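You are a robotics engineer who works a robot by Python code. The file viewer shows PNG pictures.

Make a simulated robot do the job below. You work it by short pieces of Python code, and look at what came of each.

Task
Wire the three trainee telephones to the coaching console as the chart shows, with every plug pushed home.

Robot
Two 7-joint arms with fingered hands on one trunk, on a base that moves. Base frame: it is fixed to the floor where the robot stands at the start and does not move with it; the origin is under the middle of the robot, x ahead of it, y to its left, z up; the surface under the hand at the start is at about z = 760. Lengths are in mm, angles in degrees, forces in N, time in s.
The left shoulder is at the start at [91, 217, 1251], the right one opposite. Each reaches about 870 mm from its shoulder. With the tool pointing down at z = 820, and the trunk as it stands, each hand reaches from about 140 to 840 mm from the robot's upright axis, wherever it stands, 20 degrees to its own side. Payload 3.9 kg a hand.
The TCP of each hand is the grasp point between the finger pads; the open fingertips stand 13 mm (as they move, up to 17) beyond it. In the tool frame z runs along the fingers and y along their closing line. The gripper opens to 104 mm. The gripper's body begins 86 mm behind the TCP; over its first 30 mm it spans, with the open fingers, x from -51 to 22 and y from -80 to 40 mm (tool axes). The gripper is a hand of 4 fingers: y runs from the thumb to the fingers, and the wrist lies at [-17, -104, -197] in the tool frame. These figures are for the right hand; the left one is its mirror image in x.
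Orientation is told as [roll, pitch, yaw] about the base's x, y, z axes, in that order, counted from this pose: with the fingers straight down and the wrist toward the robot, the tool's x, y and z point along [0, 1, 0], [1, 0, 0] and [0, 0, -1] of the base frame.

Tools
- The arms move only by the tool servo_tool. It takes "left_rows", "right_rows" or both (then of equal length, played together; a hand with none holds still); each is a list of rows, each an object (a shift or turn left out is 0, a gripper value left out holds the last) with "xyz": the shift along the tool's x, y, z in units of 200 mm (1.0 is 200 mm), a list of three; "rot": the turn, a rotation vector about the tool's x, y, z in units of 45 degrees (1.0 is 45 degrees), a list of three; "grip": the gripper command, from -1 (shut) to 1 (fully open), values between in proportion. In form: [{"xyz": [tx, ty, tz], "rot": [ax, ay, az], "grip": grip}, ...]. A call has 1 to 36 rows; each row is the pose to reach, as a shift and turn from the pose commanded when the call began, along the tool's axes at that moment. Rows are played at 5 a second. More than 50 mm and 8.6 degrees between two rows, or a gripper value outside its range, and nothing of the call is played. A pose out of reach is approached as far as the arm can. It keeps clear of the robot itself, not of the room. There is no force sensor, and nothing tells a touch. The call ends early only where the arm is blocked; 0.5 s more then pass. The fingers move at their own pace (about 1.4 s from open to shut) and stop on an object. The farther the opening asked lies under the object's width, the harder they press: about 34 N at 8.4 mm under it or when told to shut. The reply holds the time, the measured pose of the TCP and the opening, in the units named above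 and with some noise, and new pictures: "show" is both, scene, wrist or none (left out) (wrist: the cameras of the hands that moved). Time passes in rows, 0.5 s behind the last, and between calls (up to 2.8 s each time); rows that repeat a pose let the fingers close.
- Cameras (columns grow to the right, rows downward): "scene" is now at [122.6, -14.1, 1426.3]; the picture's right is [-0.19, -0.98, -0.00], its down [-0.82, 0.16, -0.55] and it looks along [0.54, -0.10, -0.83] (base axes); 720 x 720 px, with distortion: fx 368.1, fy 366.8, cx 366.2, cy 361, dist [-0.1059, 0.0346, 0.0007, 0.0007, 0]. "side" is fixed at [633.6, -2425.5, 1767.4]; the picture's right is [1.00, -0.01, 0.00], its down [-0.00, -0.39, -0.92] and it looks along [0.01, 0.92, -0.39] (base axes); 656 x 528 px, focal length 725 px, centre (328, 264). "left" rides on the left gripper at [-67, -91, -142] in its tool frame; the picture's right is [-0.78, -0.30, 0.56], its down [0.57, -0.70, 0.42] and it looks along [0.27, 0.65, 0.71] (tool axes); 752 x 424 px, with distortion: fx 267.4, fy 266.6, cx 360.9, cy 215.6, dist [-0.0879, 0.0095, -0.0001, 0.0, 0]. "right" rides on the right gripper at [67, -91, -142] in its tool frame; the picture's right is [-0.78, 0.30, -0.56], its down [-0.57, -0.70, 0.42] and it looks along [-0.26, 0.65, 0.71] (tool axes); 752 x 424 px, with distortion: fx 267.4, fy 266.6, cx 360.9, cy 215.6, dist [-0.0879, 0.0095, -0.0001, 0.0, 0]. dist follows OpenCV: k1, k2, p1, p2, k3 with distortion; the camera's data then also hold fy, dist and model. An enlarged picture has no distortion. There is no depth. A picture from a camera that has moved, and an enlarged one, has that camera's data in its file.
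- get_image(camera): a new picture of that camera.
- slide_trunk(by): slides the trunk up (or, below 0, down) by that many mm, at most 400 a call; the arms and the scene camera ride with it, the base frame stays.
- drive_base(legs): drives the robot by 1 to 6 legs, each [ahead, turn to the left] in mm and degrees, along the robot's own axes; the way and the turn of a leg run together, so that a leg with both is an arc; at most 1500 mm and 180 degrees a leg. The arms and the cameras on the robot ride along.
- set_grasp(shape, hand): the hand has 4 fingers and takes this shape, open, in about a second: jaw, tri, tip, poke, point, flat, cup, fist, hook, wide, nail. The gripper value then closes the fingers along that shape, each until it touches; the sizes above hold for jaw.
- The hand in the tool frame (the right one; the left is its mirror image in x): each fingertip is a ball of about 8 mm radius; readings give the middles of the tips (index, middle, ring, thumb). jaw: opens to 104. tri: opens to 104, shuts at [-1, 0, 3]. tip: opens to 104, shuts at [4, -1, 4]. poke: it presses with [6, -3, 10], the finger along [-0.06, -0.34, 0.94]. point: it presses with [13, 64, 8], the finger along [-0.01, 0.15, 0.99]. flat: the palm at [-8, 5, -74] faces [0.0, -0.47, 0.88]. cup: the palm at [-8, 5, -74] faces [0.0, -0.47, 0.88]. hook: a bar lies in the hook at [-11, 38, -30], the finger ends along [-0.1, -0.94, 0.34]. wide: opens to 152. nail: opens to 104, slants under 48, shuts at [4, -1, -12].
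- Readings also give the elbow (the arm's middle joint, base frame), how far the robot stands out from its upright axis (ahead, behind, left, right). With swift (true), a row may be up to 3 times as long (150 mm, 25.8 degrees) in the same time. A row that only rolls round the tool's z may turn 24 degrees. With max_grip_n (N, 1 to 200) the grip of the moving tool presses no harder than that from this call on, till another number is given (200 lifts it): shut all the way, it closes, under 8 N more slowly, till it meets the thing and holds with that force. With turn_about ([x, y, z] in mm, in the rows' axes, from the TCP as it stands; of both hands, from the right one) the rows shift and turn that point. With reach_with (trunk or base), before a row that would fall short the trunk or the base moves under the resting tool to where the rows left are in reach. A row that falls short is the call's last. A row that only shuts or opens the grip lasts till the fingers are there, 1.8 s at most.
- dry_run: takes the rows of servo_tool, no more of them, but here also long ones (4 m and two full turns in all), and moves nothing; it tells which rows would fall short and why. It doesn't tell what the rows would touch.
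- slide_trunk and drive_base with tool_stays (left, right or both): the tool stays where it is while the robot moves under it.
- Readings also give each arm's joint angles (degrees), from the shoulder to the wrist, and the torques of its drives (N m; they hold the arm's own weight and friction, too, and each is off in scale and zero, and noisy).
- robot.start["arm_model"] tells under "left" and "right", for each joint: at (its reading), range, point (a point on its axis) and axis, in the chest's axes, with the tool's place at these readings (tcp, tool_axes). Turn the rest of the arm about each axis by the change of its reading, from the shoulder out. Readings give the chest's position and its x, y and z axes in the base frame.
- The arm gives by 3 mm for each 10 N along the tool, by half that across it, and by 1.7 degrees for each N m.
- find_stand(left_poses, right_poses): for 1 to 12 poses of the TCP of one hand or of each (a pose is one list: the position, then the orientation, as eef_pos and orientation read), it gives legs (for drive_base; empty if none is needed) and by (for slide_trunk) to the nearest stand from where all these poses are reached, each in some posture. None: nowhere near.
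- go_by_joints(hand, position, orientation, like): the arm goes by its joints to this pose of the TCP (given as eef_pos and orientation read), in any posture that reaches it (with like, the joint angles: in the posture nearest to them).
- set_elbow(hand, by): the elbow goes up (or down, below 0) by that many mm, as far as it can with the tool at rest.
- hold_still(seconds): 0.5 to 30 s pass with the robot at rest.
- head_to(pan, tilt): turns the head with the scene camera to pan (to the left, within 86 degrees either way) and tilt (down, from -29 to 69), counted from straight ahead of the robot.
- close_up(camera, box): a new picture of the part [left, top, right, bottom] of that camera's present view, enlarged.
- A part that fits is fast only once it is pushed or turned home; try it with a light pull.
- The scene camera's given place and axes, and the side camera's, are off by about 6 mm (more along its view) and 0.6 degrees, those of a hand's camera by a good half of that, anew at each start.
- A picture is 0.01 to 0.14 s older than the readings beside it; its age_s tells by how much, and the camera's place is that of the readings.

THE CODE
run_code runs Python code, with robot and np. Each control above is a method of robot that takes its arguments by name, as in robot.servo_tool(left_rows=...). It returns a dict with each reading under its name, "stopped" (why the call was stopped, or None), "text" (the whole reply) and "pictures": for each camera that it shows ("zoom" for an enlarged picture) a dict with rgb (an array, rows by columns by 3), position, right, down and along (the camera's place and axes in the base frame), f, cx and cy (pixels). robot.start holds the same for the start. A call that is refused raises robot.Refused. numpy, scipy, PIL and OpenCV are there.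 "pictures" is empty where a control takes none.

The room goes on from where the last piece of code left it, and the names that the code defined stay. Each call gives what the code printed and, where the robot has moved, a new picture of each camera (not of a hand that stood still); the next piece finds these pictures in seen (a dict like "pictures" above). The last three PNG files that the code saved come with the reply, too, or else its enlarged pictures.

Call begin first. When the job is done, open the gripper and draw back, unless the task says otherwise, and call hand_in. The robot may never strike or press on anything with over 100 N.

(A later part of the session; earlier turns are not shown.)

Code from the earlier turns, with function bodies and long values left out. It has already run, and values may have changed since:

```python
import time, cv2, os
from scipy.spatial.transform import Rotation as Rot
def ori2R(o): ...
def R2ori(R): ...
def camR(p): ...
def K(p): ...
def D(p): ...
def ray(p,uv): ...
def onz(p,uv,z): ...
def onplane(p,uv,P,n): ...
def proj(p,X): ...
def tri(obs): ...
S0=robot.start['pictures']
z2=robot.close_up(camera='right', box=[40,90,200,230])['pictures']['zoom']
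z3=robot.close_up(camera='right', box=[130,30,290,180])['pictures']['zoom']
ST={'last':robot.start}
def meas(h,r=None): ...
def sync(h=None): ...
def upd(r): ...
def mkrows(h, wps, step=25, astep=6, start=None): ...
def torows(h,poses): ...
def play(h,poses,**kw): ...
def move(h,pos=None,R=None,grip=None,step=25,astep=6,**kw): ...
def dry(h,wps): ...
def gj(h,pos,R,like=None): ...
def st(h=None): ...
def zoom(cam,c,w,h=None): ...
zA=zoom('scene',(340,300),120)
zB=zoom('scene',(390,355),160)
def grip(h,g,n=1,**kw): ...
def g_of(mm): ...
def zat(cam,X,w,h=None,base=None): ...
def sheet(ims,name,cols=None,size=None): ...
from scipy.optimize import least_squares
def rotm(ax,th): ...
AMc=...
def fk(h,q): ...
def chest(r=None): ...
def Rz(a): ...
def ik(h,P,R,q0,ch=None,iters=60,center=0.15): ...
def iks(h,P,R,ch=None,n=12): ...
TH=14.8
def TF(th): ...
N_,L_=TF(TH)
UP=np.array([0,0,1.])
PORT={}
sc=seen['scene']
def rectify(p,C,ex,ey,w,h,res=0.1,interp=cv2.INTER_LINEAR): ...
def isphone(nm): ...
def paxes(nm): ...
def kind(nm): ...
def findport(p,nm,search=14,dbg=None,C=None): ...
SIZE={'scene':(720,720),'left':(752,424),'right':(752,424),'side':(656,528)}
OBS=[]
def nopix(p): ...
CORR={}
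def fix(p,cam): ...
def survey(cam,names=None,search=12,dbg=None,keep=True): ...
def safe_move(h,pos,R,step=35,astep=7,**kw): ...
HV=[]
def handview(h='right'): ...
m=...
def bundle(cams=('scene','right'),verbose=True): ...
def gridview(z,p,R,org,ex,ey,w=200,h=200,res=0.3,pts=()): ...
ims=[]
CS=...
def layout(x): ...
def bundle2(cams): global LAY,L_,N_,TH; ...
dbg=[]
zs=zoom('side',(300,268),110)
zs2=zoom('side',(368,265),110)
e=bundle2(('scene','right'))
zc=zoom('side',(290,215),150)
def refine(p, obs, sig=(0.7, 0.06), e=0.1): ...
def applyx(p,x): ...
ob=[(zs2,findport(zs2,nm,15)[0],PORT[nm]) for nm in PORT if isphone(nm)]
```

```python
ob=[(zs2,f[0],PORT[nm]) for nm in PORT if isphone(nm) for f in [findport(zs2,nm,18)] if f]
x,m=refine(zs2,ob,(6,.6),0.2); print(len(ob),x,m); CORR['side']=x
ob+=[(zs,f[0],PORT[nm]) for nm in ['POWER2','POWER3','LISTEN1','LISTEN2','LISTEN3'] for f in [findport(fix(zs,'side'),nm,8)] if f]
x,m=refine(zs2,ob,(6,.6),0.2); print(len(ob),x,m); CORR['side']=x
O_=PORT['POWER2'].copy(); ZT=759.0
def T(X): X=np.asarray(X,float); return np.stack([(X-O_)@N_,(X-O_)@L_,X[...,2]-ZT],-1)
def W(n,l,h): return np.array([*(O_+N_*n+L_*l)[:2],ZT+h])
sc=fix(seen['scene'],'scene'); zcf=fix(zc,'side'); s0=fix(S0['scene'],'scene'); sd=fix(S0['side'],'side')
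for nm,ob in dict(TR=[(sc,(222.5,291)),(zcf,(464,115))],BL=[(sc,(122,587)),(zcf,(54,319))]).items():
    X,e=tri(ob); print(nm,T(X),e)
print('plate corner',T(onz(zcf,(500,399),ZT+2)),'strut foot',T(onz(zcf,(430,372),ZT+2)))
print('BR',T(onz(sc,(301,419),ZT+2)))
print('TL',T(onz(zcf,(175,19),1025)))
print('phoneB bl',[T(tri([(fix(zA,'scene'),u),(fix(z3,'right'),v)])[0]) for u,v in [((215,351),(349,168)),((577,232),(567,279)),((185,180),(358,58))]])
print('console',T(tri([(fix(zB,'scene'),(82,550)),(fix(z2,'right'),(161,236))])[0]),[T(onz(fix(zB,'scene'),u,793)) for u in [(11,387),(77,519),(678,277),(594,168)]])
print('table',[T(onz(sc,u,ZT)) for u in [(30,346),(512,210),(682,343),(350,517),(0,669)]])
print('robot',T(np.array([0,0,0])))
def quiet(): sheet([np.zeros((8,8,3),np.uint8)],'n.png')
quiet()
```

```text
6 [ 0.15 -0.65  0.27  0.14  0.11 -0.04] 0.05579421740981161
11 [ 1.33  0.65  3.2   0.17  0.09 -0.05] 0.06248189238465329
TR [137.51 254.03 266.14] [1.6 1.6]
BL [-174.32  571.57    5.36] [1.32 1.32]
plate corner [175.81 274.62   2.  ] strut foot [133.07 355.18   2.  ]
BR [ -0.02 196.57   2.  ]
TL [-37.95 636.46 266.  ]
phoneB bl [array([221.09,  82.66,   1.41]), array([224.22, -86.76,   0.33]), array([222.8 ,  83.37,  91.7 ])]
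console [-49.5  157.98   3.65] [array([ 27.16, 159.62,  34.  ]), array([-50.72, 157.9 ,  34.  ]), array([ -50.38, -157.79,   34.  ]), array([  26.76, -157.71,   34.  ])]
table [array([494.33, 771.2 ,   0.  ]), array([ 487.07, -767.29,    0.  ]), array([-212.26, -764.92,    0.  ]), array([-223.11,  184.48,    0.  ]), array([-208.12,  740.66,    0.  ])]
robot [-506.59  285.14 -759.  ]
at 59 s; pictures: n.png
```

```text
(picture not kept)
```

```python
KAP=15.4
def gframe(h,al,kap=None):
    s=1 if h=='right' else -1; k=np.radians(KAP if kap is None else kap); al=np.radians(al)
    e1=np.array([s*np.cos(k),-np.sin(k),0]); z=np.array([0,0,1.])
    a=np.sin(al)*e1+np.cos(al)*z; w=(np.cos(al)*e1-np.sin(al)*z)*np.sign(al)
    return np.array([s*4,-1,3.7]),np.stack([a,w,np.cross(a,w)],1)
def frame(a,w):
    a=np.array(a,float)/np.linalg.norm(a); w=np.array(w,float); w=w-a*(a@w); w/=np.linalg.norm(w); return np.stack([a,w,np.cross(a,w)],1)
def gpose(h,al,P,a,w):
    c,G=gframe(h,al); R=frame(a,w)@G.T; return np.array(P)-R@c,R
def chain(pts,rs,ds=10):
    out=[]
    for (p,r),(q,s) in zip(zip(pts,rs),zip(pts[1:],rs[1:])):
        p,q=np.array(p,float),np.array(q,float); n=int(np.linalg.norm(q-p)/ds)+2
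        for t in np.linspace(0,1,n): out.append([*(p+(q-p)*t),r+(s-r)*t])
    return out
HAND=np.array(chain([(10,25.5,-9),(12,34,-33),(13,31,-77)],[8,8.5,10])+chain([(1,-25,-16),(3,-35,-49),(10,-26,-95)],[10,13,15])
 +chain([(-11,30,-78),(-11,28,-30),(-11,1,-30),(-11,-3,-46)],[9,9,9,8])+chain([(-36,25,-78),(-34,23,-35),(-31,-4,-36),(-30,-7,-53)],[10,10,9,8])
 +chain([(8,20,-82),(0,-45,-118)],[16,22])+chain([(-33,18,-82),(-28,-45,-118)],[16,22])+chain([(-17,-66,-144),(-17,-104,-197)],[39,39],15)
 +chain([(10,-75,-150),(70,-98,-150)],[12,12])+[[70,-98,-150,22]])
def sbox(X,lo,hi):
    c=(np.array(lo)+hi)/2; e=(np.array(hi)-lo)/2; d=np.abs(X-c)-e
    return np.linalg.norm(np.maximum(d,0),axis=1)+np.minimum(d.max(1),0)
cBR,cTR,cBL=np.array([0,197,2.]),np.array([137.5,254,266.]),np.array([-174,574,2.])
CF=frame(cBL-cBR,cTR-cBR)
def sdfs(Xt):
    d={'table':sbox(Xt,(-212,-770,-40),(490,770,0)),'console':sbox(Xt,(-51,-160,0),(28,160,34))}
    Xc=(Xt-cBR)@CF; d['chart']=np.minimum(sbox(Xc,(0,0,-4),(418,304,4)),sbox(Xt,(20,340,0),(135,470,150)))
    for ph,l in zip('ABC',(220,0,-220)):
        slope=(Xt[:,2]-92+(Xt[:,0]-220)*0.28)*0.96
        d[ph]=np.minimum(np.maximum(sbox(Xt,(220,l-86,0),(425,l+86,92)),slope),np.maximum(sbox(Xt,(232,l-78,0),(420,l-28,132)),slope-42))
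    return d
def armspheres(h,q,ch):
    c,C=ch; p,Q,pts,axs=fk(h,q)
    A=np.array([axs[4],-axs[5]]).T; t=np.linalg.lstsq(A,pts[5]-pts[4],rcond=None)[0]; F=pts[4]+axs[4]*t[0]; d=(pts[5]-F)/np.linalg.norm(pts[5]-F)
    E=pts[4]+axs[4]*((pts[3]-pts[4])@axs[4])
    S=np.array(chain([pts[1],pts[3]],[65,60],40)+chain([pts[3],E],[60,50],40)+chain([E,F],[45,36],25)+chain([F-d*8,pts[5]+d*18],[40,44],20))
    S[:,:3]=S[:,:3]@C.T+c; return S
def handspheres(h,P,R):
    S=HAND.copy(); S[:,0]*=(1 if h=='right' else -1); S[:,:3]=S[:,:3]@R.T+P; return S
def clear(S):
    d=sdfs(T(S[:,:3])); v={k:(x-S[:,3]).min() for k,x in d.items()}; k=min(v,key=v.get); return v[k],k,v
def stand(n,l,hd,z):
    p=W(n,l,0); p[2]=z; return p,Rz(TH+hd)
def inspose(h,nm,al,rho=0,back=17):
    if isphone(nm): a=N_; w=rotm(N_,np.radians(rho))@UP
    else: a=-UP; w=Rz(rho)@(-N_)
    return gpose(h,al,PORT[nm]-a*back,a,w)
_,_,pts,axs=fk('right',AMc['right']['at']); print(armspheres('right',AMc['right']['at'],(np.zeros(3),np.eye(3)))[-8:],pts[5])
for al in (53,60,70,80):
    for h in('left','right'):
        print(al,h,[(nm,round(clear(handspheres(h,*inspose(h,nm,al)))[2]['chart']),)+tuple(np.round(clear(handspheres(h,*inspose(h,nm,al)))[0:1]))  for nm in ('ALINE','APOWER','ALISTEN','BLINE','LINE1')])
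```

```text
[[ 276.52 -382.35  -15.18   36.64]
 [ 290.45 -379.47  -34.95   36.  ]
 [ 284.28 -381.55  -39.6    40.  ]
 [ 297.78 -377.01  -29.43   40.8 ]
 [ 311.28 -372.46  -19.25   41.6 ]
 [ 324.78 -367.92   -9.08   42.4 ]
 [ 338.28 -363.37    1.09   43.2 ]
 [ 351.78 -358.83   11.26   44.  ]] [ 337.9 -363.5    0.8]
53 left [('ALINE', 5, np.float64(5.0)), ('APOWER', 42, np.float64(16.0)), ('ALISTEN', 63, np.float64(16.0)), ('BLINE', 158, np.float64(16.0)), ('LINE1', 50, np.float64(16.0))]
53 right [('ALINE', -33, np.float64(-33.0)), ('APOWER', -26, np.float64(-26.0)), ('ALISTEN', -41, np.float64(-41.0)), ('BLINE', 47, np.float64(16.0)), ('LINE1', 45, np.float64(16.0))]
60 left [('ALINE', 12, np.float64(12.0)), ('APOWER', 45, np.float64(14.0)), ('ALISTEN', 65, np.float64(14.0)), ('BLINE', 161, np.float64(14.0)), ('LINE1', 49, np.float64(14.0))]
60 right [('ALINE', -23, np.float64(-23.0)), ('APOWER', -16, np.float64(-16.0)), ('ALISTEN', -34, np.float64(-34.0)), ('BLINE', 50, np.float64(14.0)), ('LINE1', 45, np.float64(14.0))]
70 left [('ALINE', 26, np.float64(11.0)), ('APOWER', 51, np.float64(11.0)), ('ALISTEN', 70, np.float64(11.0)), ('BLINE', 166, np.float64(11.0)), ('LINE1', 48, np.float64(-2.0))]
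70 right [('ALINE', -8, np.float64(-8.0)), ('APOWER', 3, np.float64(3.0)), ('ALISTEN', -16, np.float64(-16.0)), ('BLINE', 59, np.float64(11.0)), ('LINE1', 45, np.float64(-2.0))]
80 left [('ALINE', 43, np.float64(6.0)), ('APOWER', 59, np.float64(6.0)), ('ALISTEN', 77, np.float64(6.0)), ('BLINE', 171, np.float64(6.0)), ('LINE1', 47, np.float64(-32.0))]
80 right [('ALINE', 12, np.float64(6.0)), ('APOWER', 26, np.float64(6.0)), ('ALISTEN', 8, np.float64(6.0)), ('BLINE', 73, np.float64(6.0)), ('LINE1', 44, np.float64(-32.0))]
at 59 s; pictures: none, as the robot has not moved
```

```python
def best(h,P,R,ch,seeds=None,n=6,verbose=False):
    sols=iks(h,P,R,ch,n)
    for q0 in (seeds or []):
        q,err,marg,pts=ik(h,P,R,q0,ch)
        if err<3: sols.append((q,marg,pts))
    out=[]
    for q,m,pts in sols:
        c,k,_=clear(armspheres(h,q,ch)); out.append((min(m,c/2),m,c,k,q,T(pts[3])))
    out.sort(key=lambda o:-o[0])
    if verbose:
        for o in out: print('  m %.0f clr %.0f %s'%o[1:4],o[4].round(),o[5].round())
    return out[0] if out else None
t0=time.time()
for stn in [(-450,-250,0,1230),(-400,-250,20,1230),(-400,-350,40,1230),(-380,-200,20,1150),(-380,-200,20,1330)]:
    ch=stand(*stn); print(stn)
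    for h,nm,al in [('left','ALINE',70),('left','BPOWER',70),('left','CLISTEN',70),('right','CLISTEN',70),('right','LINE1',54),('right','LISTEN3',54)]:
        b=best(h,*inspose(h,nm,al),ch)
        print('  ',h,nm,None if b is None else ('m %.0f clr %.0f %s'%b[1:4],b[4].round().tolist(),b[5].round().tolist()))
print(time.time()-t0)
```

```text
(-450, -250, 0, 1230)
   left ALINE ('m 34 clr 36 chart', [39.0, 50.0, -54.0, 59.0, 32.0, -72.0, 138.0], [-193.0, 158.0, 337.0])
   left BPOWER ('m 37 clr 92 B', [72.0, 37.0, -95.0, 55.0, -118.0, 78.0, -25.0], [-93.0, 60.0, 419.0])
   left CLISTEN None
   right CLISTEN ('m 8 clr 108 C', [65.0, -15.0, -63.0, 15.0, 28.0, -88.0, 161.0], [-148.0, -325.0, 349.0])
   right LINE1 None
   right LISTEN3 ('m 39 clr 62 table', [3.0, 16.0, -63.0, 95.0, -52.0, -27.0, 12.0], [-350.0, -528.0, 187.0])
(-400, -250, 20, 1230)
   left ALINE ('m 15 clr 31 chart', [56.0, -8.0, 51.0, 27.0, -74.0, -56.0, 106.0], [-153.0, 13.0, 319.0])
   left BPOWER ('m 32 clr 93 B', [80.0, 9.0, -104.0, 40.0, -111.0, 75.0, -30.0], [-112.0, 33.0, 415.0])
   left CLISTEN None
   right CLISTEN ('m 28 clr 100 C', [75.0, 38.0, -102.0, 68.0, -105.0, 87.0, 3.0], [45.0, -422.0, 435.0])
   right LINE1 ('m 13 clr 58 table', [26.0, -10.0, -72.0, 58.0, -54.0, -53.0, 38.0], [-171.0, -309.0, 221.0])
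   right LISTEN3 ('m 36 clr 58 table', [-12.0, 29.0, -57.0, 108.0, -68.0, -38.0, 29.0], [-263.0, -564.0, 210.0])
(-400, -350, 40, 1230)
   left ALINE None
   left BPOWER None
   left CLISTEN None
   right CLISTEN ('m 30 clr 99 C', [73.0, 51.0, -105.0, 73.0, -97.0, 85.0, 12.0], [95.0, -424.0, 449.0])
   right LINE1 ('m 16 clr 59 table', [37.0, -7.0, -67.0, 48.0, -45.0, -60.0, 46.0], [-122.0, -302.0, 247.0])
   right LISTEN3 ('m 34 clr 62 table', [25.0, 43.0, -89.0, 109.0, -45.0, -81.0, 55.0], [0.0, -522.0, 266.0])
(-380, -200, 20, 1150)
   left ALINE ('m 20 clr 31 chart', [38.0, -3.0, 0.0, 61.0, -33.0, -85.0, 103.0], [-186.0, 67.0, 180.0])
   left BPOWER ('m 30 clr 92 B', [90.0, 14.0, -101.0, 57.0, -108.0, 85.0, -23.0], [-86.0, 95.0, 391.0])
   left CLISTEN None
   right CLISTEN ('m 26 clr 100 C', [85.0, 54.0, -106.0, 89.0, -101.0, 89.0, 6.0], [63.0, -434.0, 427.0])
   right LINE1 ('m 23 clr 49 table', [23.0, 0.0, -74.0, 87.0, -46.0, -65.0, 23.0], [-136.0, -312.0, 127.0])
   right LISTEN3 ('m 15 clr 82 table', [-43.0, 14.0, -45.0, 129.0, -52.0, -22.0, -18.0], [-412.0, -479.0, 171.0])
(-380, -200, 20, 1330)
   left ALINE ('m 21 clr 36 chart', [49.0, 9.0, -60.0, 23.0, 16.0, -58.0, 137.0], [-162.0, 104.0, 392.0])
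   left BPOWER ('m 9 clr 90 B', [54.0, -14.0, -83.0, 21.0, 30.0, -74.0, 159.0], [-153.0, -16.0, 398.0])
   left CLISTEN None
   right CLISTEN ('m 38 clr 100 C', [65.0, 36.0, -105.0, 62.0, -111.0, 77.0, 4.0], [50.0, -382.0, 479.0])
   right LINE1 ('m 16 clr 63 table', [22.0, -7.0, -80.0, 47.0, -66.0, -51.0, 58.0], [-161.0, -281.0, 309.0])
   right LISTEN3 ('m 47 clr 67 table', [-19.0, 29.0, -49.0, 93.0, -103.0, -28.0, 65.0], [-274.0, -525.0, 318.0])
11.549394369125366
at 59 s; pictures: none, as the robot has not moved
```

```python
def wrap(a): return (a+180)%360-180
def basepose():
    c,C=chest(); return c[:2],np.degrees(np.arctan2(C[1,0],C[0,0]))
def drive(legs,**kw):
    r=upd(robot.drive_base(legs=[[float(a),float(b)] for a,b in legs],**kw)); sync(); p,hd=basepose(); print('stand',T(np.r_[p,0])[:2].round(),round(wrap(hd-TH),1),'z',chest()[0][2]); return r
def legs_to(n,l,hd,back=None):
    p,h0=basepose(); d=W(n,l,0)[:2]-p; a=np.degrees(np.arctan2(d[1],d[0])); dist=np.linalg.norm(d)
    if back is None: back=abs(wrap(a-h0))+abs(wrap(TH+hd-a))>abs(wrap(a+180-h0))+abs(wrap(TH+hd-a-180))
    if back: a+=180; dist=-dist
    return [[0,wrap(a-h0)],[dist,0],[0,wrap(TH+hd-a)]]
def trunk(z,**kw):
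    r=upd(robot.slide_trunk(by=float(z-chest()[0][2]),**kw)); sync(); return r
def look(X):
    p,hd=basepose(); c=chest()[0]; d=np.array(X)-(c+Rz(hd)@[110,0,200])
    return upd(robot.head_to(pan=float(np.clip(wrap(np.degrees(np.arctan2(d[1],d[0]))-hd),-85,85)),tilt=float(np.clip(np.degrees(np.arctan2(-d[2],np.hypot(d[0],d[1]))),-28,68))))
safe_move('right',(470,-420,1030),ori2R((0,0,10)))
lg=legs_to(-410,-200,15); print(lg)
drive(lg); look(W(100,-100,0)); st()
```

```text
[[0, np.float64(-63.86183150156265)], [np.float64(494.7922062414194), 0], [0, np.float64(93.68238115446928)]]
stand [-413. -197.] 14.0 z 1231.0
left [293.1, 117.8, 1201.0] [0.1, 0.0, 70.8] gap 103.6 q [118.6, 146.8, -90.1, 129.3, -98.7, 91.6, -136.5] elb [-62.2, -59.5, 1259.4]
right [827.2, -583.5, 1033.5] [0.0, 0.1, 38.6] gap 16.3 q [6.0, 137.2, -30.0, 129.0, 115.5, -12.2, 9.5] elb [495.8, -778.6, 1437.3]
t 71.5 base [211.3, -443.2, 28.7] chest [213.8, -441.7, 1230.9] head [-4.2, 58.4]
at 71 s; pictures: scene, right, left, side
```

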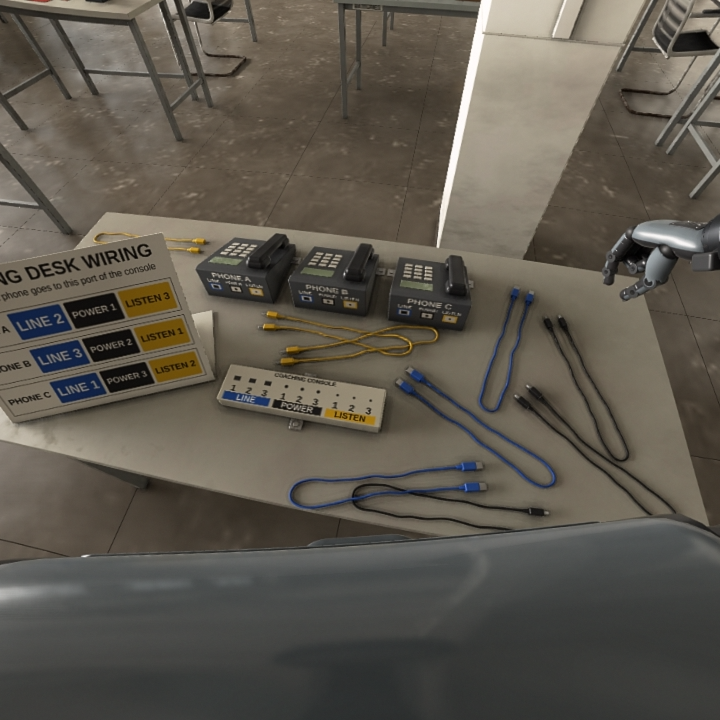

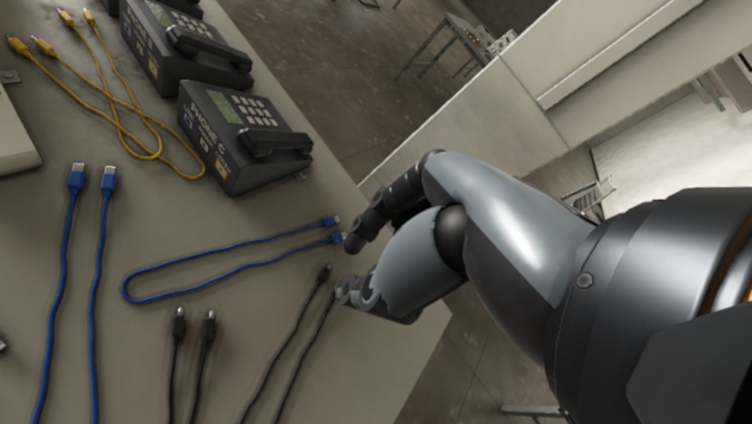

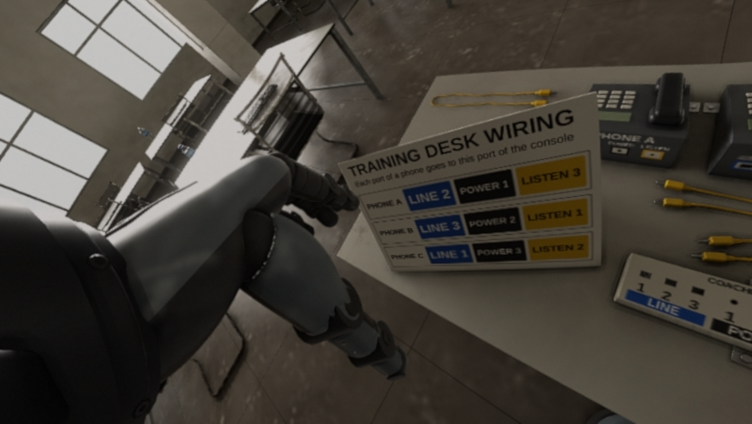

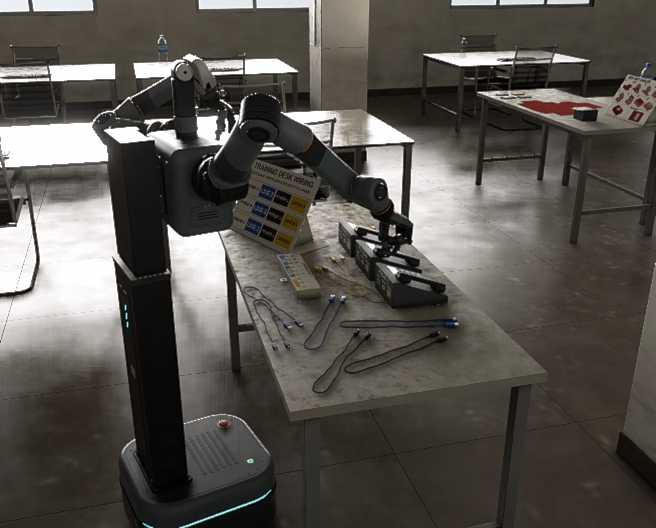

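```python
o=survey('scene',search=10)
print({k:v[2][0].round(1).tolist() for k,v in o.items()})
def snap(cam): return fix(robot.get_image(camera=cam)['pictures'][cam],cam)
def zbox(cam,Xs,mg=8,base=None):
    base=base or snap(cam); u=np.atleast_2d(proj(base,Xs)); Wd,Hd=SIZE[cam]
    c=(u.min(0)+u.max(0))/2; ext=u.max(0)-u.min(0)+2*mg; w=min(Wd,max(Wd/6,ext[0],ext[1]*Wd/Hd))
    return fix(zoom(cam,c,w),cam)
def topmap(z,n,l,w,hh,H=0,res=1.0,gs=50,gam=0.7):
    im=rectify(z,W(n,l,H),-L_,-N_,w,hh,res); im=(255*(im/255.)**gam).astype(np.uint8).copy(); s=im.shape
    for v in range(-900,900,gs):
        x=int(round((l-v)/res+(s[1]-1)/2)); y=int(round((n-v)/res+(s[0]-1)/2))
        if 0<=x<s[1]: cv2.line(im,(x,0),(x,8),(0,255,0),1); cv2.putText(im,str(v),(x-12,20),0,0.35,(255,255,0),1)
        if 0<=y<s[0]: cv2.line(im,(0,y),(8,y),(0,255,0),1); cv2.putText(im,str(v),(10,y+4),0,0.35,(255,255,0),1)
        for v2 in range(-900,900,gs):
            y2=int(round((n-v2)/res+(s[0]-1)/2))
            if 0<=x<s[1] and 0<=y2<s[0]: cv2.drawMarker(im,(x,y2),(0,255,0),cv2.MARKER_CROSS,3,1)
    return im
z=fix(zoom('scene',(380,360),660),'scene')
sheet([topmap(z,140,0,1560,740,6)],'map.png')
```

```text
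{'LINE1': [0.1, 0.8], 'LINE2': [0.0, 0.8], 'LINE3': [0.1, 0.8], 'POWER1': [0.0, 0.8], 'POWER2': [0.1, 0.9], 'POWER3': [0.1, 0.9], 'LISTEN1': [0.2, 0.9], 'LISTEN2': [0.2, 0.9], 'LISTEN3': [0.2, 0.9], 'ALINE': [-0.7, 1.1], 'APOWER': [-0.5, 1.1], 'ALISTEN': [-0.4, 1.1], 'BLINE': [-0.3, 0.9], 'BPOWER': [-0.2, 0.9], 'BLISTEN': [-0.1, 0.9], 'CLINE': [0.1, 1.0], 'CPOWER': [0.2, 0.9], 'CLISTEN': [0.3, 1.0]}
at 71 s; pictures: map.png
```

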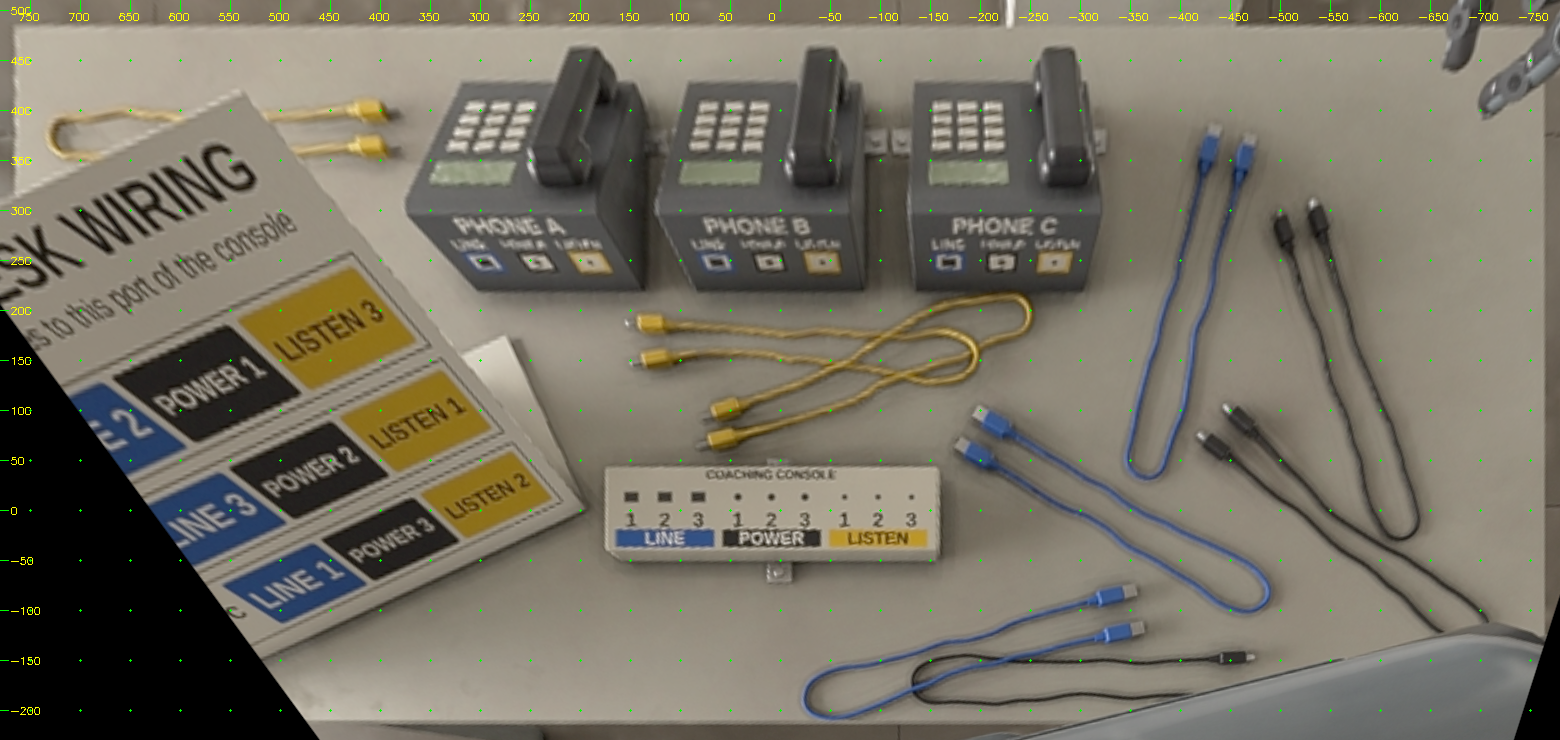

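```python
def qnow(h): return np.array(ST['last'][h+'_joint angles'])
def Rt(yaw,roll=0,pitch=0): return ori2R((roll,pitch,TH+yaw))
P=W(-60,20,380); R=Rt(-10)
b=best('left',P,R,chest(),[qnow('left')],n=20,verbose=True)
print(qnow('left'))
print(dry('left',[(P,R)])['text'])
```

```text
m 8 clr 405 chart [  53.   93.  -27.  136.  -90.   70. -140.] [-367.  324.  533.]
  m 6 clr 405 chart [  99.  102.  -78.  138.  -86.   59. -141.] [-389.  308.  593.]
[ 118.6  146.8  -90.1  129.3  -98.7   91.6 -136.5]
every row is in reach
left fingertips at the last pose, as now bent (base frame): [[559.0, -149.0, 1137.0], [558.0, -126.0, 1136.0], [556.0, -102.0, 1140.0], [439.0, -146.0, 1139.0]]
at 71 s; pictures: scene, side
```

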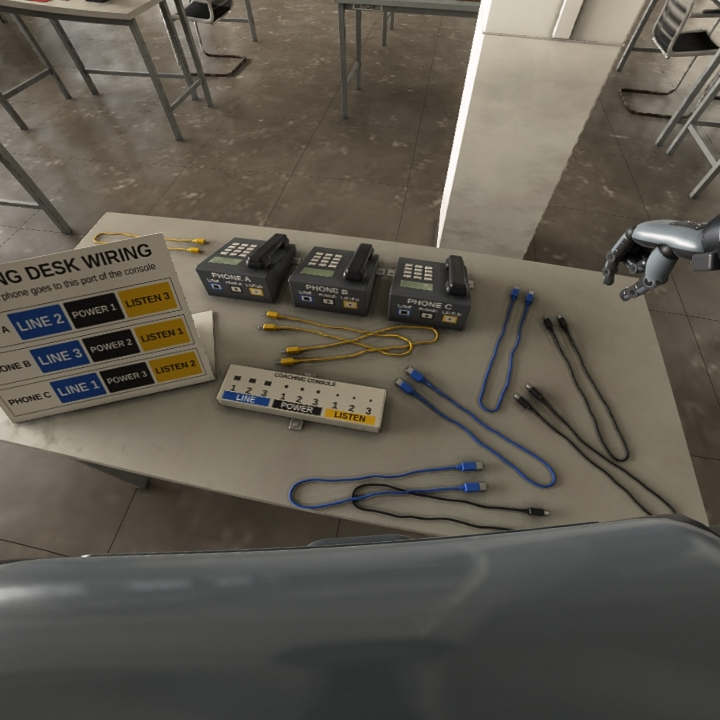

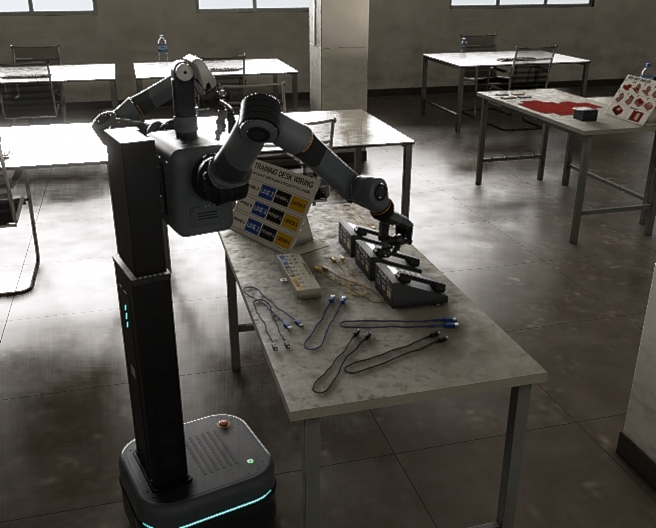

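```python
def chk(h,poses,lim=10,name=''):
    q=qnow(h); worst=(1e9,)
    for i,(P,R,_) in enumerate(poses):
        c,k,_v=clear(handspheres(h,P,R))
        if c<worst[0]: worst=(c,k,i,'hand')
        q,err,m,pts=ik(h,P,R,q,iters=10,center=0)
        c,k,_v=clear(armspheres(h,q,chest()))
        if c<worst[0]: worst=(c,k,i,'arm')
    if worst[0]<lim: print('CLEARANCE',name,worst)
    return worst[0]>=lim
def go(h,wps,step=35,astep=7,lim=10,**kw):
    poses=mkrows(h,wps,step,astep)
    if not chk(h,poses,lim): return None
    idx=np.unique(np.linspace(0,len(poses)-1,min(36,len(poses))).round().astype(int))
    d=robot.dry_run(**{h+'_rows':torows(h,[poses[i] for i in idx])})['text']
    if not d.startswith('every row is in reach'): print('DRY:',len(idx),d.split('\n')[0][:400]); return None
    return play(h,poses,**kw)
def settle(s=0.5): return upd(robot.hold_still(seconds=s))
upd(robot.set_grasp(shape='tip',hand='left')); grip('left',g_of(20),2)
go('left',[(W(-60,20,380),Rt(-10))])
for P,R in [(W(20,0,260),Rt(-10)),(W(60,-20,200),Rt(-50)),(W(40,40,200),Rt(10,-15,-10)),(W(60,-60,180),Rt(-30,-25,0)),(W(60,40,220),Rt(45))]:
    if go('left',[(P,R)]) is None: continue
    settle(); st('left'); o=survey('left',search=14); print(len(o))
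quiet()
```

```text
left [581.3, -139.2, 1019.3] [0.0, -0.2, 4.6] gap 22.8 q [107.0, 76.9, -106.7, 125.2, -109.4, 42.4, -122.4] elb [229.1, 53.9, 1364.8]
t 79.8 base [211.4, -443.2, 28.7] chest [214.2, -442.1, 1232.2] head [-4.2, 58.5]
15
DRY: 6 left hand would fall short: row 5, 6 (row 5: joint 7 at its end (1 is at the shoulder); short by 13.0 mm and 7.0 degrees; another posture of the arm reaches the last pose; with reach_with the robot looks for a place from which the rows are in reach)
left [590.8, -95.8, 957.4] [-14.9, -10.1, 24.6] gap 22.8 q [87.8, 81.4, -100.9, 129.0, -146.3, 39.3, -80.6] elb [207.1, 74.9, 1313.5]
t 82.2 base [211.3, -443.2, 28.7] chest [214.0, -442.2, 1232.2] head [-4.2, 58.5]
13
left [635.4, -187.7, 940.1] [-24.8, 0.0, -15.0] gap 22.8 q [122.7, 35.4, -146.6, 97.8, -124.3, -25.2, -83.6] elb [385.9, -63.8, 1404.7]
t 84.7 base [211.3, -443.2, 28.7] chest [213.5, -441.6, 1231.7] head [-4.2, 58.5]
7
left [611.0, -92.0, 980.3] [-0.2, 0.1, 59.7] gap 22.8 q [124.2, 46.5, -128.3, 110.3, -102.1, 57.9, -60.9] elb [349.7, -36.4, 1425.5]
t 88.0 base [211.3, -443.2, 28.7] chest [215.0, -441.5, 1231.0] head [-4.2, 58.5]
13
at 88 s; pictures: scene, left, side, n.png
```

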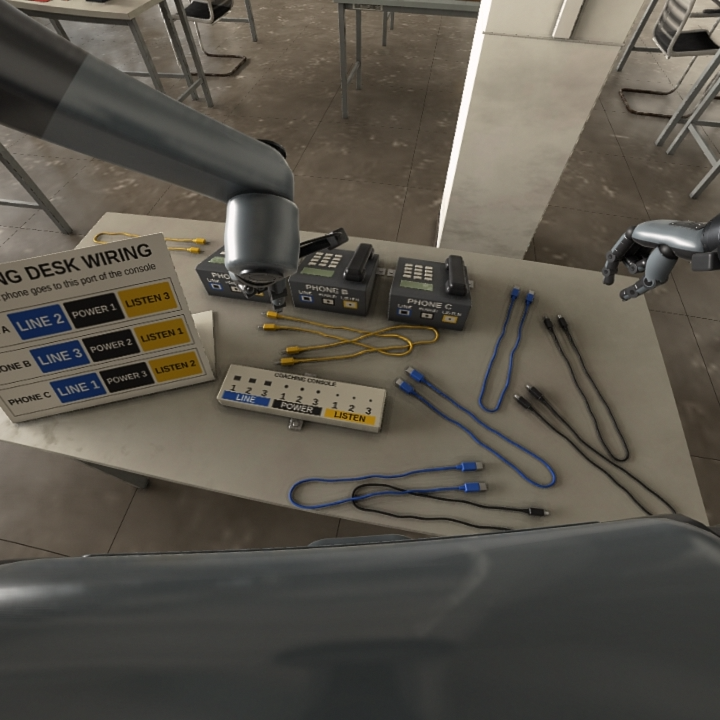

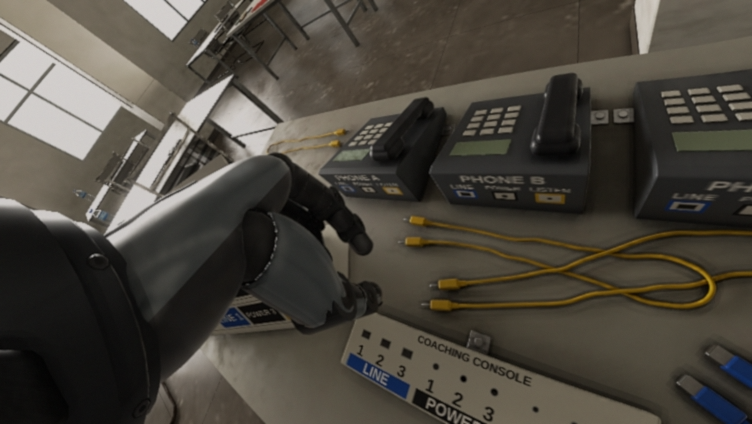

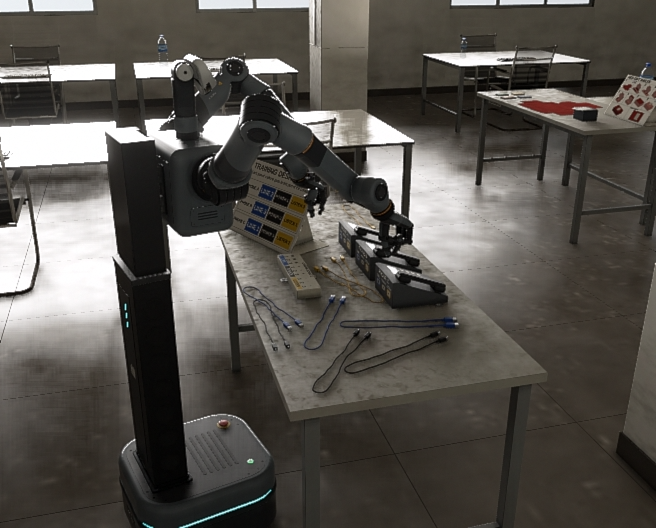

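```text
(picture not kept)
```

```python
import io,contextlib
with contextlib.redirect_stdout(io.StringIO()) as f: bundle2(('scene','right','left'))
print('\n'.join(f.getvalue().split('\n')[:4]))
O_=PORT['POWER2'].copy()
yl=zbox('left',[W(70,55,6),W(100,55,6)],25); ys=zbox('scene',[W(70,55,6),W(100,55,6)],25)
bl=zbox('left',[W(58,-190,6),W(88,-210,6)],35); br=zbox('right',[W(58,-190,6),W(88,-210,6)],25); bs=zbox('scene',[W(58,-190,6),W(88,-210,6)],25)
kr=zbox('right',[W(65,-430,6),W(92,-455,6)],25); ks=zbox('scene',[W(65,-430,6),W(92,-455,6)],25)
sheet([yl,bl,br,kr],'a.png',cols=2)
```

```text
layout [ 562.35 -146.19  793.53   14.81  219.61    5.66    0.03  219.96]
scene [ 2.5   0.87 -4.61 -0.17  0.01 -0.6 ] rms 0.06062432131916019
right [ 1.93  0.88 -3.05  0.05 -0.15  0.5 ] rms 0.07440328126312469
left [ 1.32 -1.28 -0.94 -0.01  0.36 -0.22] rms 0.0455157424865601
at 88 s; pictures: a.png
```

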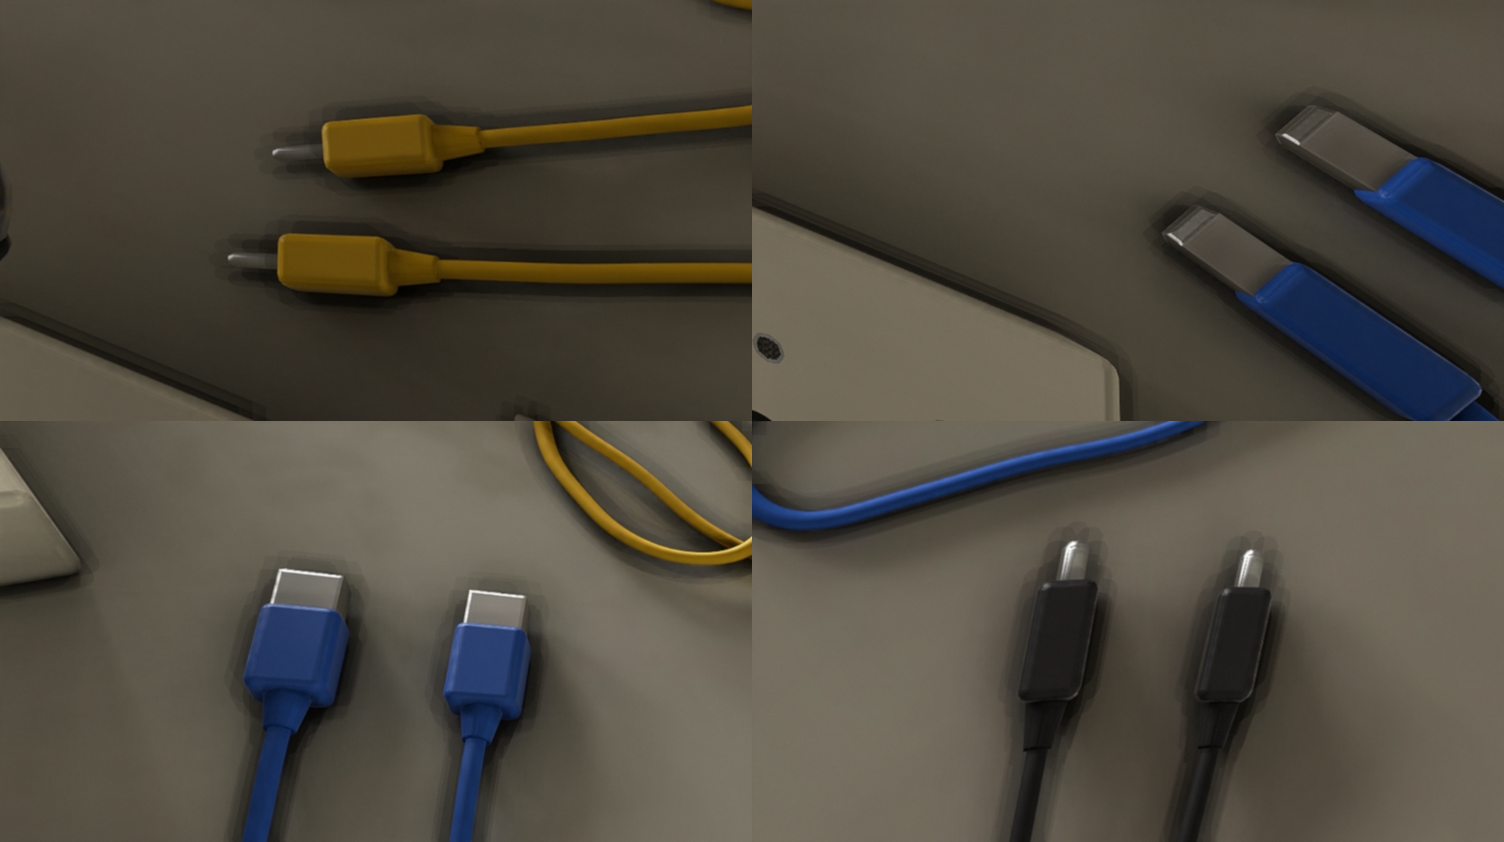

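```python
def vcam(z,X,up=None,w=60,h=40,res=0.1):
    # virtual pinhole camera looking at X, with res mm/px at X
    o=z['position']; d=X-o; dist=np.linalg.norm(d); d=d/dist
    up=UP if up is None else np.array(up,float); dn=-(up-d*(up@d)); dn/=np.linalg.norm(dn); rt=np.cross(dn,d)
    im=rectify(z,X,rt,dn,w,h,res,cv2.INTER_CUBIC)
    return dict(position=o,right=rt,down=dn,along=d,f=dist/res,cx=(im.shape[1]-1)/2,cy=(im.shape[0]-1)/2,rgb=im,fixed=True)
def bright(im,g=0.6): return (255*(im/255.)**g).astype(np.uint8).copy()
def ticks(im,s=50):
    for x in range(0,im.shape[1],s):
        cv2.line(im,(x,0),(x,5),(0,255,0),1)
        if x%100==0: cv2.putText(im,str(x),(x+2,15),0,0.35,(0,255,0),1)
    for y in range(0,im.shape[0],s):
        cv2.line(im,(0,y),(5,y),(0,255,0),1)
        if y%100==0 and y: cv2.putText(im,str(y),(7,y+4),0,0.35,(0,255,0),1)
    return im
V=[vcam(yl,W(71,57,6),N_),vcam(ys,W(71,57,6),N_),vcam(br,W(55,-194,6),N_-L_*.6),vcam(bs,W(55,-194,6),N_-L_*.6),vcam(kr,W(64,-436,6),N_-L_),vcam(ks,W(64,-436,6),N_-L_)]
sheet([ticks(bright(v['rgb'])) for v in V],'a.png',cols=2)
for v in V: print(T(v['position']).round())
```

```text
[ 44. -72. 365.]
[-296. -176.  668.]
[  33. -468.  420.]
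[-296. -176.  668.]
[  33. -468.  420.]
[-296. -176.  668.]
at 88 s; pictures: a.png
```

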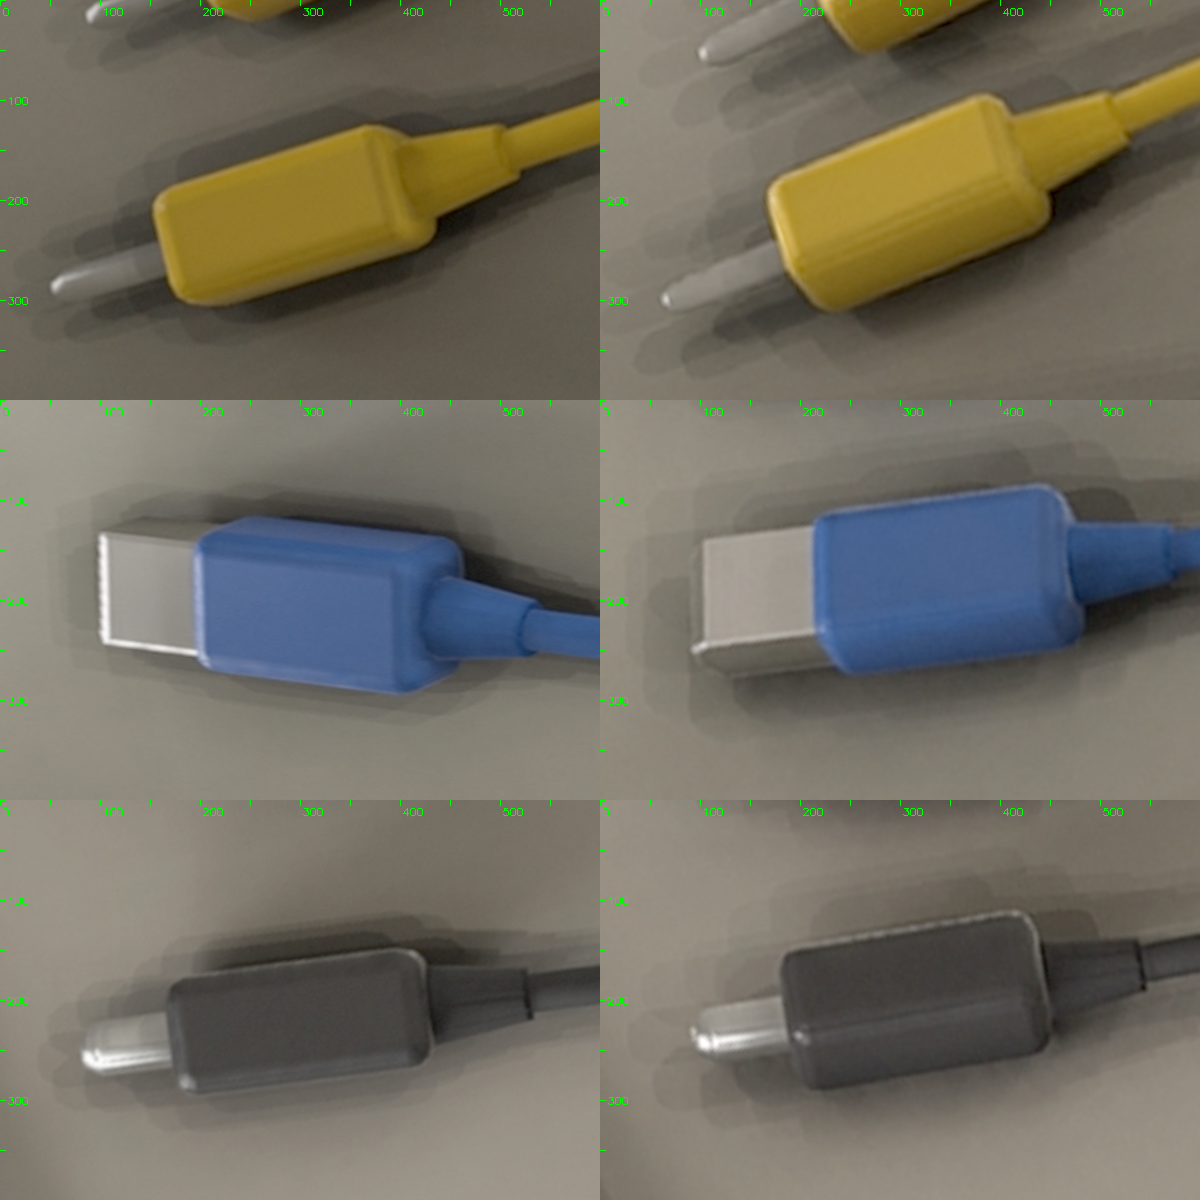

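```python
from scipy.spatial import ConvexHull
from scipy.ndimage import map_coordinates
# plug frame: origin at shoulder centre, axes (a, w, a x w); dims: Lb, height(w), width, radius, Lp, pin h, pin w, boot len, boot r0, boot r1
DIM={'LISTEN':np.array([25,11,11,2,14,3.5,3.5,10,4,2.6]),'POWER':np.array([26,11,11,2,9.5,5.5,5.5,10,4,2.6]),'LINE':np.array([26,11,14,2,14,8,11.7,10,4.3,2.9])}
_sp=np.array([[np.cos(a)*np.cos(b),np.sin(a)*np.cos(b),np.sin(b)] for a in np.linspace(0,np.pi/2,4) for b in np.linspace(0,np.pi/2,4)[:3]]+[[0,0,1]])
_sg=np.array([[i,j,k] for i in(1,-1) for j in(1,-1) for k in(1,-1)])
_an=np.linspace(0,2*np.pi,24,endpoint=False)
def rbox(c,e,r): return np.concatenate([c+s*(np.array(e)-r+_sp*r) for s in _sg])
def ring(x,r): return np.stack([np.full(24,x),r*np.cos(_an),r*np.sin(_an)],1)
def parts(k,d=None):
    d=DIM[k] if d is None else d
    body=rbox(np.array([-d[0]/2,0,0]),(d[0]/2,d[1]/2,d[2]/2),d[3])
    if k=='LINE': pin=np.concatenate([[[x,s*(d[5]/2-c),t*(d[6]/2-c)] for s in(1,-1) for t in(1,-1)] for x,c in((0,0),(d[4]-1,0),(d[4],0.8))])
    elif k=='POWER': pin=np.concatenate([ring(0,d[5]/2),ring(d[4]-1.5,d[5]/2),ring(d[4],d[5]/2-1)])
    else: pin=np.concatenate([ring(0,d[5]/2),ring(d[4]-2,d[5]/2),ring(d[4],d[5]/2-0.8)])
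    boot=np.concatenate([ring(-d[0],d[8]),ring(-d[0]-d[7],d[9])])
    return [body,pin,boot]
def pj(v,X):
    c=(X-v['position'])@v['_R']; return np.stack([v['f']*c[:,0]/c[:,2]+v['cx'],v['f']*c[:,1]/c[:,2]+v['cy']],1)
def prep(v):
    if '_R' not in v:
        v['_R']=camR(v); v['_im']=cv2.GaussianBlur(((v['rgb']/255.)**0.7*255).astype(np.float32),(0,0),1.5)
    return v
def occl(v,X,sph):
    if sph is None or not len(sph): return np.zeros(len(X),bool)
    o=v['position']; d=X-o; Ld=np.linalg.norm(d,axis=1); d=d/Ld[:,None]; c=sph[:,:3]-o; t=d@c.T
    dist2=(c*c).sum(1)[None]-t*t; r2=sph[:,3]**2
    ok=(np.linalg.norm(c,axis=1)>sph[:,3]+25)[None]
    return ((dist2<r2[None])&(t>0)&(t-np.sqrt(np.maximum(r2[None]-dist2,0))<Ld[:,None]+1)&ok).any(1)
def samples(v,k,S,F,d=None,ds=8,sph=None):
    ps=parts(k,d); uv=[pj(v,p@F.T+S) for p in ps]; hs=[ConvexHull(u) for u in uv]; out=[]
    for i,(p,u,h) in enumerate(zip(ps,uv,hs)):
        vs=h.vertices; acc=0
        for a,b in zip(vs,np.roll(vs,-1)):
            e=u[b]-u[a]; Ln=np.linalg.norm(e)
            while acc<Ln:
                t=acc/Ln; x=u[a]+e*t; acc+=ds
                if any(j!=i and (hs[j].equations@np.r_[x,1]).max()<2 for j in range(3)): continue
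                out.append((i,a,b,t,x[0],x[1],e[1]/Ln,-e[0]/Ln))
            acc-=Ln
    out=np.array(out); H,Wd=v['rgb'].shape[:2]
    out=out[(out[:,4]>12)&(out[:,4]<Wd-12)&(out[:,5]>12)&(out[:,5]<H-12)]
    X=spts(out,ps)@F.T+S; m=~occl(v,X,sph)
    if '_mask' in v: m&=v['_mask'](X,out)
    return out[m]
def spts(sm,ps):
    al=np.concatenate(ps); off=np.cumsum([0]+[len(p) for p in ps])[sm[:,0].astype(int)]
    return al[off+sm[:,1].astype(int)]*(1-sm[:,3:4])+al[off+sm[:,2].astype(int)]*sm[:,3:4]
def colscore(k,im):
    r,g,b=im[...,0],im[...,1],im[...,2]
    return {'LISTEN':(r+g)/2-b,'LINE':b-r}.get(k)
def edges(v,k,sm,rg):
    s=np.arange(-rg,rg+1.); x=sm[:,4:5]+sm[:,6:7]*s; y=sm[:,5:6]+sm[:,7:8]*s
    pr=np.mean([np.stack([map_coordinates(v['_im'][...,c],[y+o*sm[:,6:7],x-o*sm[:,7:8]],order=1,mode='nearest') for c in range(3)],-1) for o in(-3,0,3)],0)
    g=np.linalg.norm(np.gradient(pr,axis=1),axis=2); cs=colscore(k,pr)
    if cs is not None: g=np.where((sm[:,0]!=1)[:,None],np.maximum(-np.gradient(cs,axis=1),0)*1.5,g)
    sc=g*np.exp(-(s/rg)**2); sc[:,[0,-1]]=0; i=sc.argmax(1).clip(1,len(s)-2); ar=np.arange(len(sm))
    a,b,c=g[ar,i-1],g[ar,i],g[ar,i+1]; sub=np.clip(0.5*(a-c)/np.minimum(a-2*b+c,-1e-6),-1,1)
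    return s[i]+sub,np.clip(b/3,0,1)
def fitplug(k,S,F,vs,sph=None,rgs=(30,20,12,8,6,6),freedim=None,sig=(5,15,15),flatH=None):
    S0_,F0=np.array(S,float),F.copy(); S=S0_.copy(); d=DIM[k].copy(); fd=list(freedim or []); vs=[prep(v) for v in vs]
    for rg in rgs:
        dat=[]
        for v in vs:
            sm=samples(v,k,S,F,d,sph=sph)
            if len(sm): off,w=edges(v,k,sm,rg); dat.append((v,sm,sm[:,4:6]+sm[:,6:8]*off[:,None],w))
        def unp(x):
            dd=d.copy(); dd[fd]+=x[6:]; return S+x[:3],F@Rot.from_rotvec(x[3:6],degrees=True).as_matrix(),dd
        def res(x,raw=False):
            s,f,dd=unp(x); ps=parts(k,dd); r=[((pj(v,spts(sm,ps)@f.T+s)-t)*sm[:,6:8]).sum(1)*w for v,sm,t,w in dat]
            if raw: return r
            rr=np.concatenate(r); c=max(1.5,rg/4); rr=np.sign(rr)*np.sqrt(np.log1p((rr/c)**2))*c/2
            pr=Rot.from_matrix(F0.T@f).as_rotvec(degrees=True)/[sig[2],sig[1],sig[1]]
            ex=[] if flatH is None else [((s-f[:,0]*dd[0]/2)[2]-ZT-flatH)/0.1]
            return np.r_[rr,(s-S0_)/sig[0],pr,(dd-DIM[k])[fd]/2,ex]
        sol=least_squares(res,np.zeros(6+len(fd))); rr=res(sol.x,True); S,F,d=unp(sol.x)
    return dict(k=k,S=S,F=F,d=d,rms=[(len(r),round(float(np.median(np.abs(r))),1)) for r in rr])
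def drawplug(v,k,S,F,d=None,sph=None,col=(255,0,0),im=None):
    prep(v); im=bright(v['rgb']) if im is None else im
    for x in samples(v,k,S,F,d,ds=6,sph=sph): cv2.circle(im,(int(round(x[4])),int(round(x[5]))),1,col,-1)
    return im
ims=[]
for k,i,tip,end in [('LISTEN',0,((52,287),(62,300)),((510,149),(521,114))),('LINE',2,((118,185),(108,205)),((533,227),(572,151))),('POWER',4,((82,250),(90,232)),((527,194),(541,166)))]:
    A,e1=tri(list(zip(V[i:i+2],tip))); B,e2=tri(list(zip(V[i:i+2],end))); print(k,T(A),T(B),np.linalg.norm(A-B),e1,e2)
    a=A-B; a[2]=0; F=frame(a,UP); S=B+F[:,0]*(DIM[k][0]+10)
    f=fitplug(k,S,F,V[i:i+2],freedim=range(10),rgs=(20,12,8,6,6,6)); print(T(f['S']),f['F'][2],f['d'],f['rms'])
    ims+=[drawplug(v,k,f['S'],f['F'],f['d']) for v in V[i:i+2]]
sheet(ims,'a.png',cols=2)
```

```text
LISTEN [62.44 81.76  9.22] [75.25 33.6   8.46] 49.846482921446395 [0.66 0.66] [0.69 0.69]
[65.93 68.41  8.22] [-0.    1.   -0.08] [25.45 10.97 12.16  2.47 13.15  3.27  3.5  10.68  4.23  2.75] [(139, 0.6), (145, 0.9)]
LINE [  64.6  -177.69    9.87] [  41.66 -218.72    8.37] 47.03473879602712 [0.15 0.15] [0.34 0.34]
[  59.28 -187.5     8.08] [-0.  1. -0.] [25.65  9.95 15.2   2.51 12.44  8.4  11.63 10.14  4.17  2.74] [(138, 0.3), (150, 0.5)]
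POWER [  75.24 -417.64   10.06] [  47.67 -453.14    8.61] 44.97272434976125 [0.41 0.41] [0.78 0.78]
[  69.36 -425.78    8.19] [0. 1. 0.] [25.47 10.74 11.9   2.13  9.6   4.79  5.5   8.82  3.94  2.73] [(131, 0.5), (134, 0.6)]
at 88 s; pictures: a.png
```

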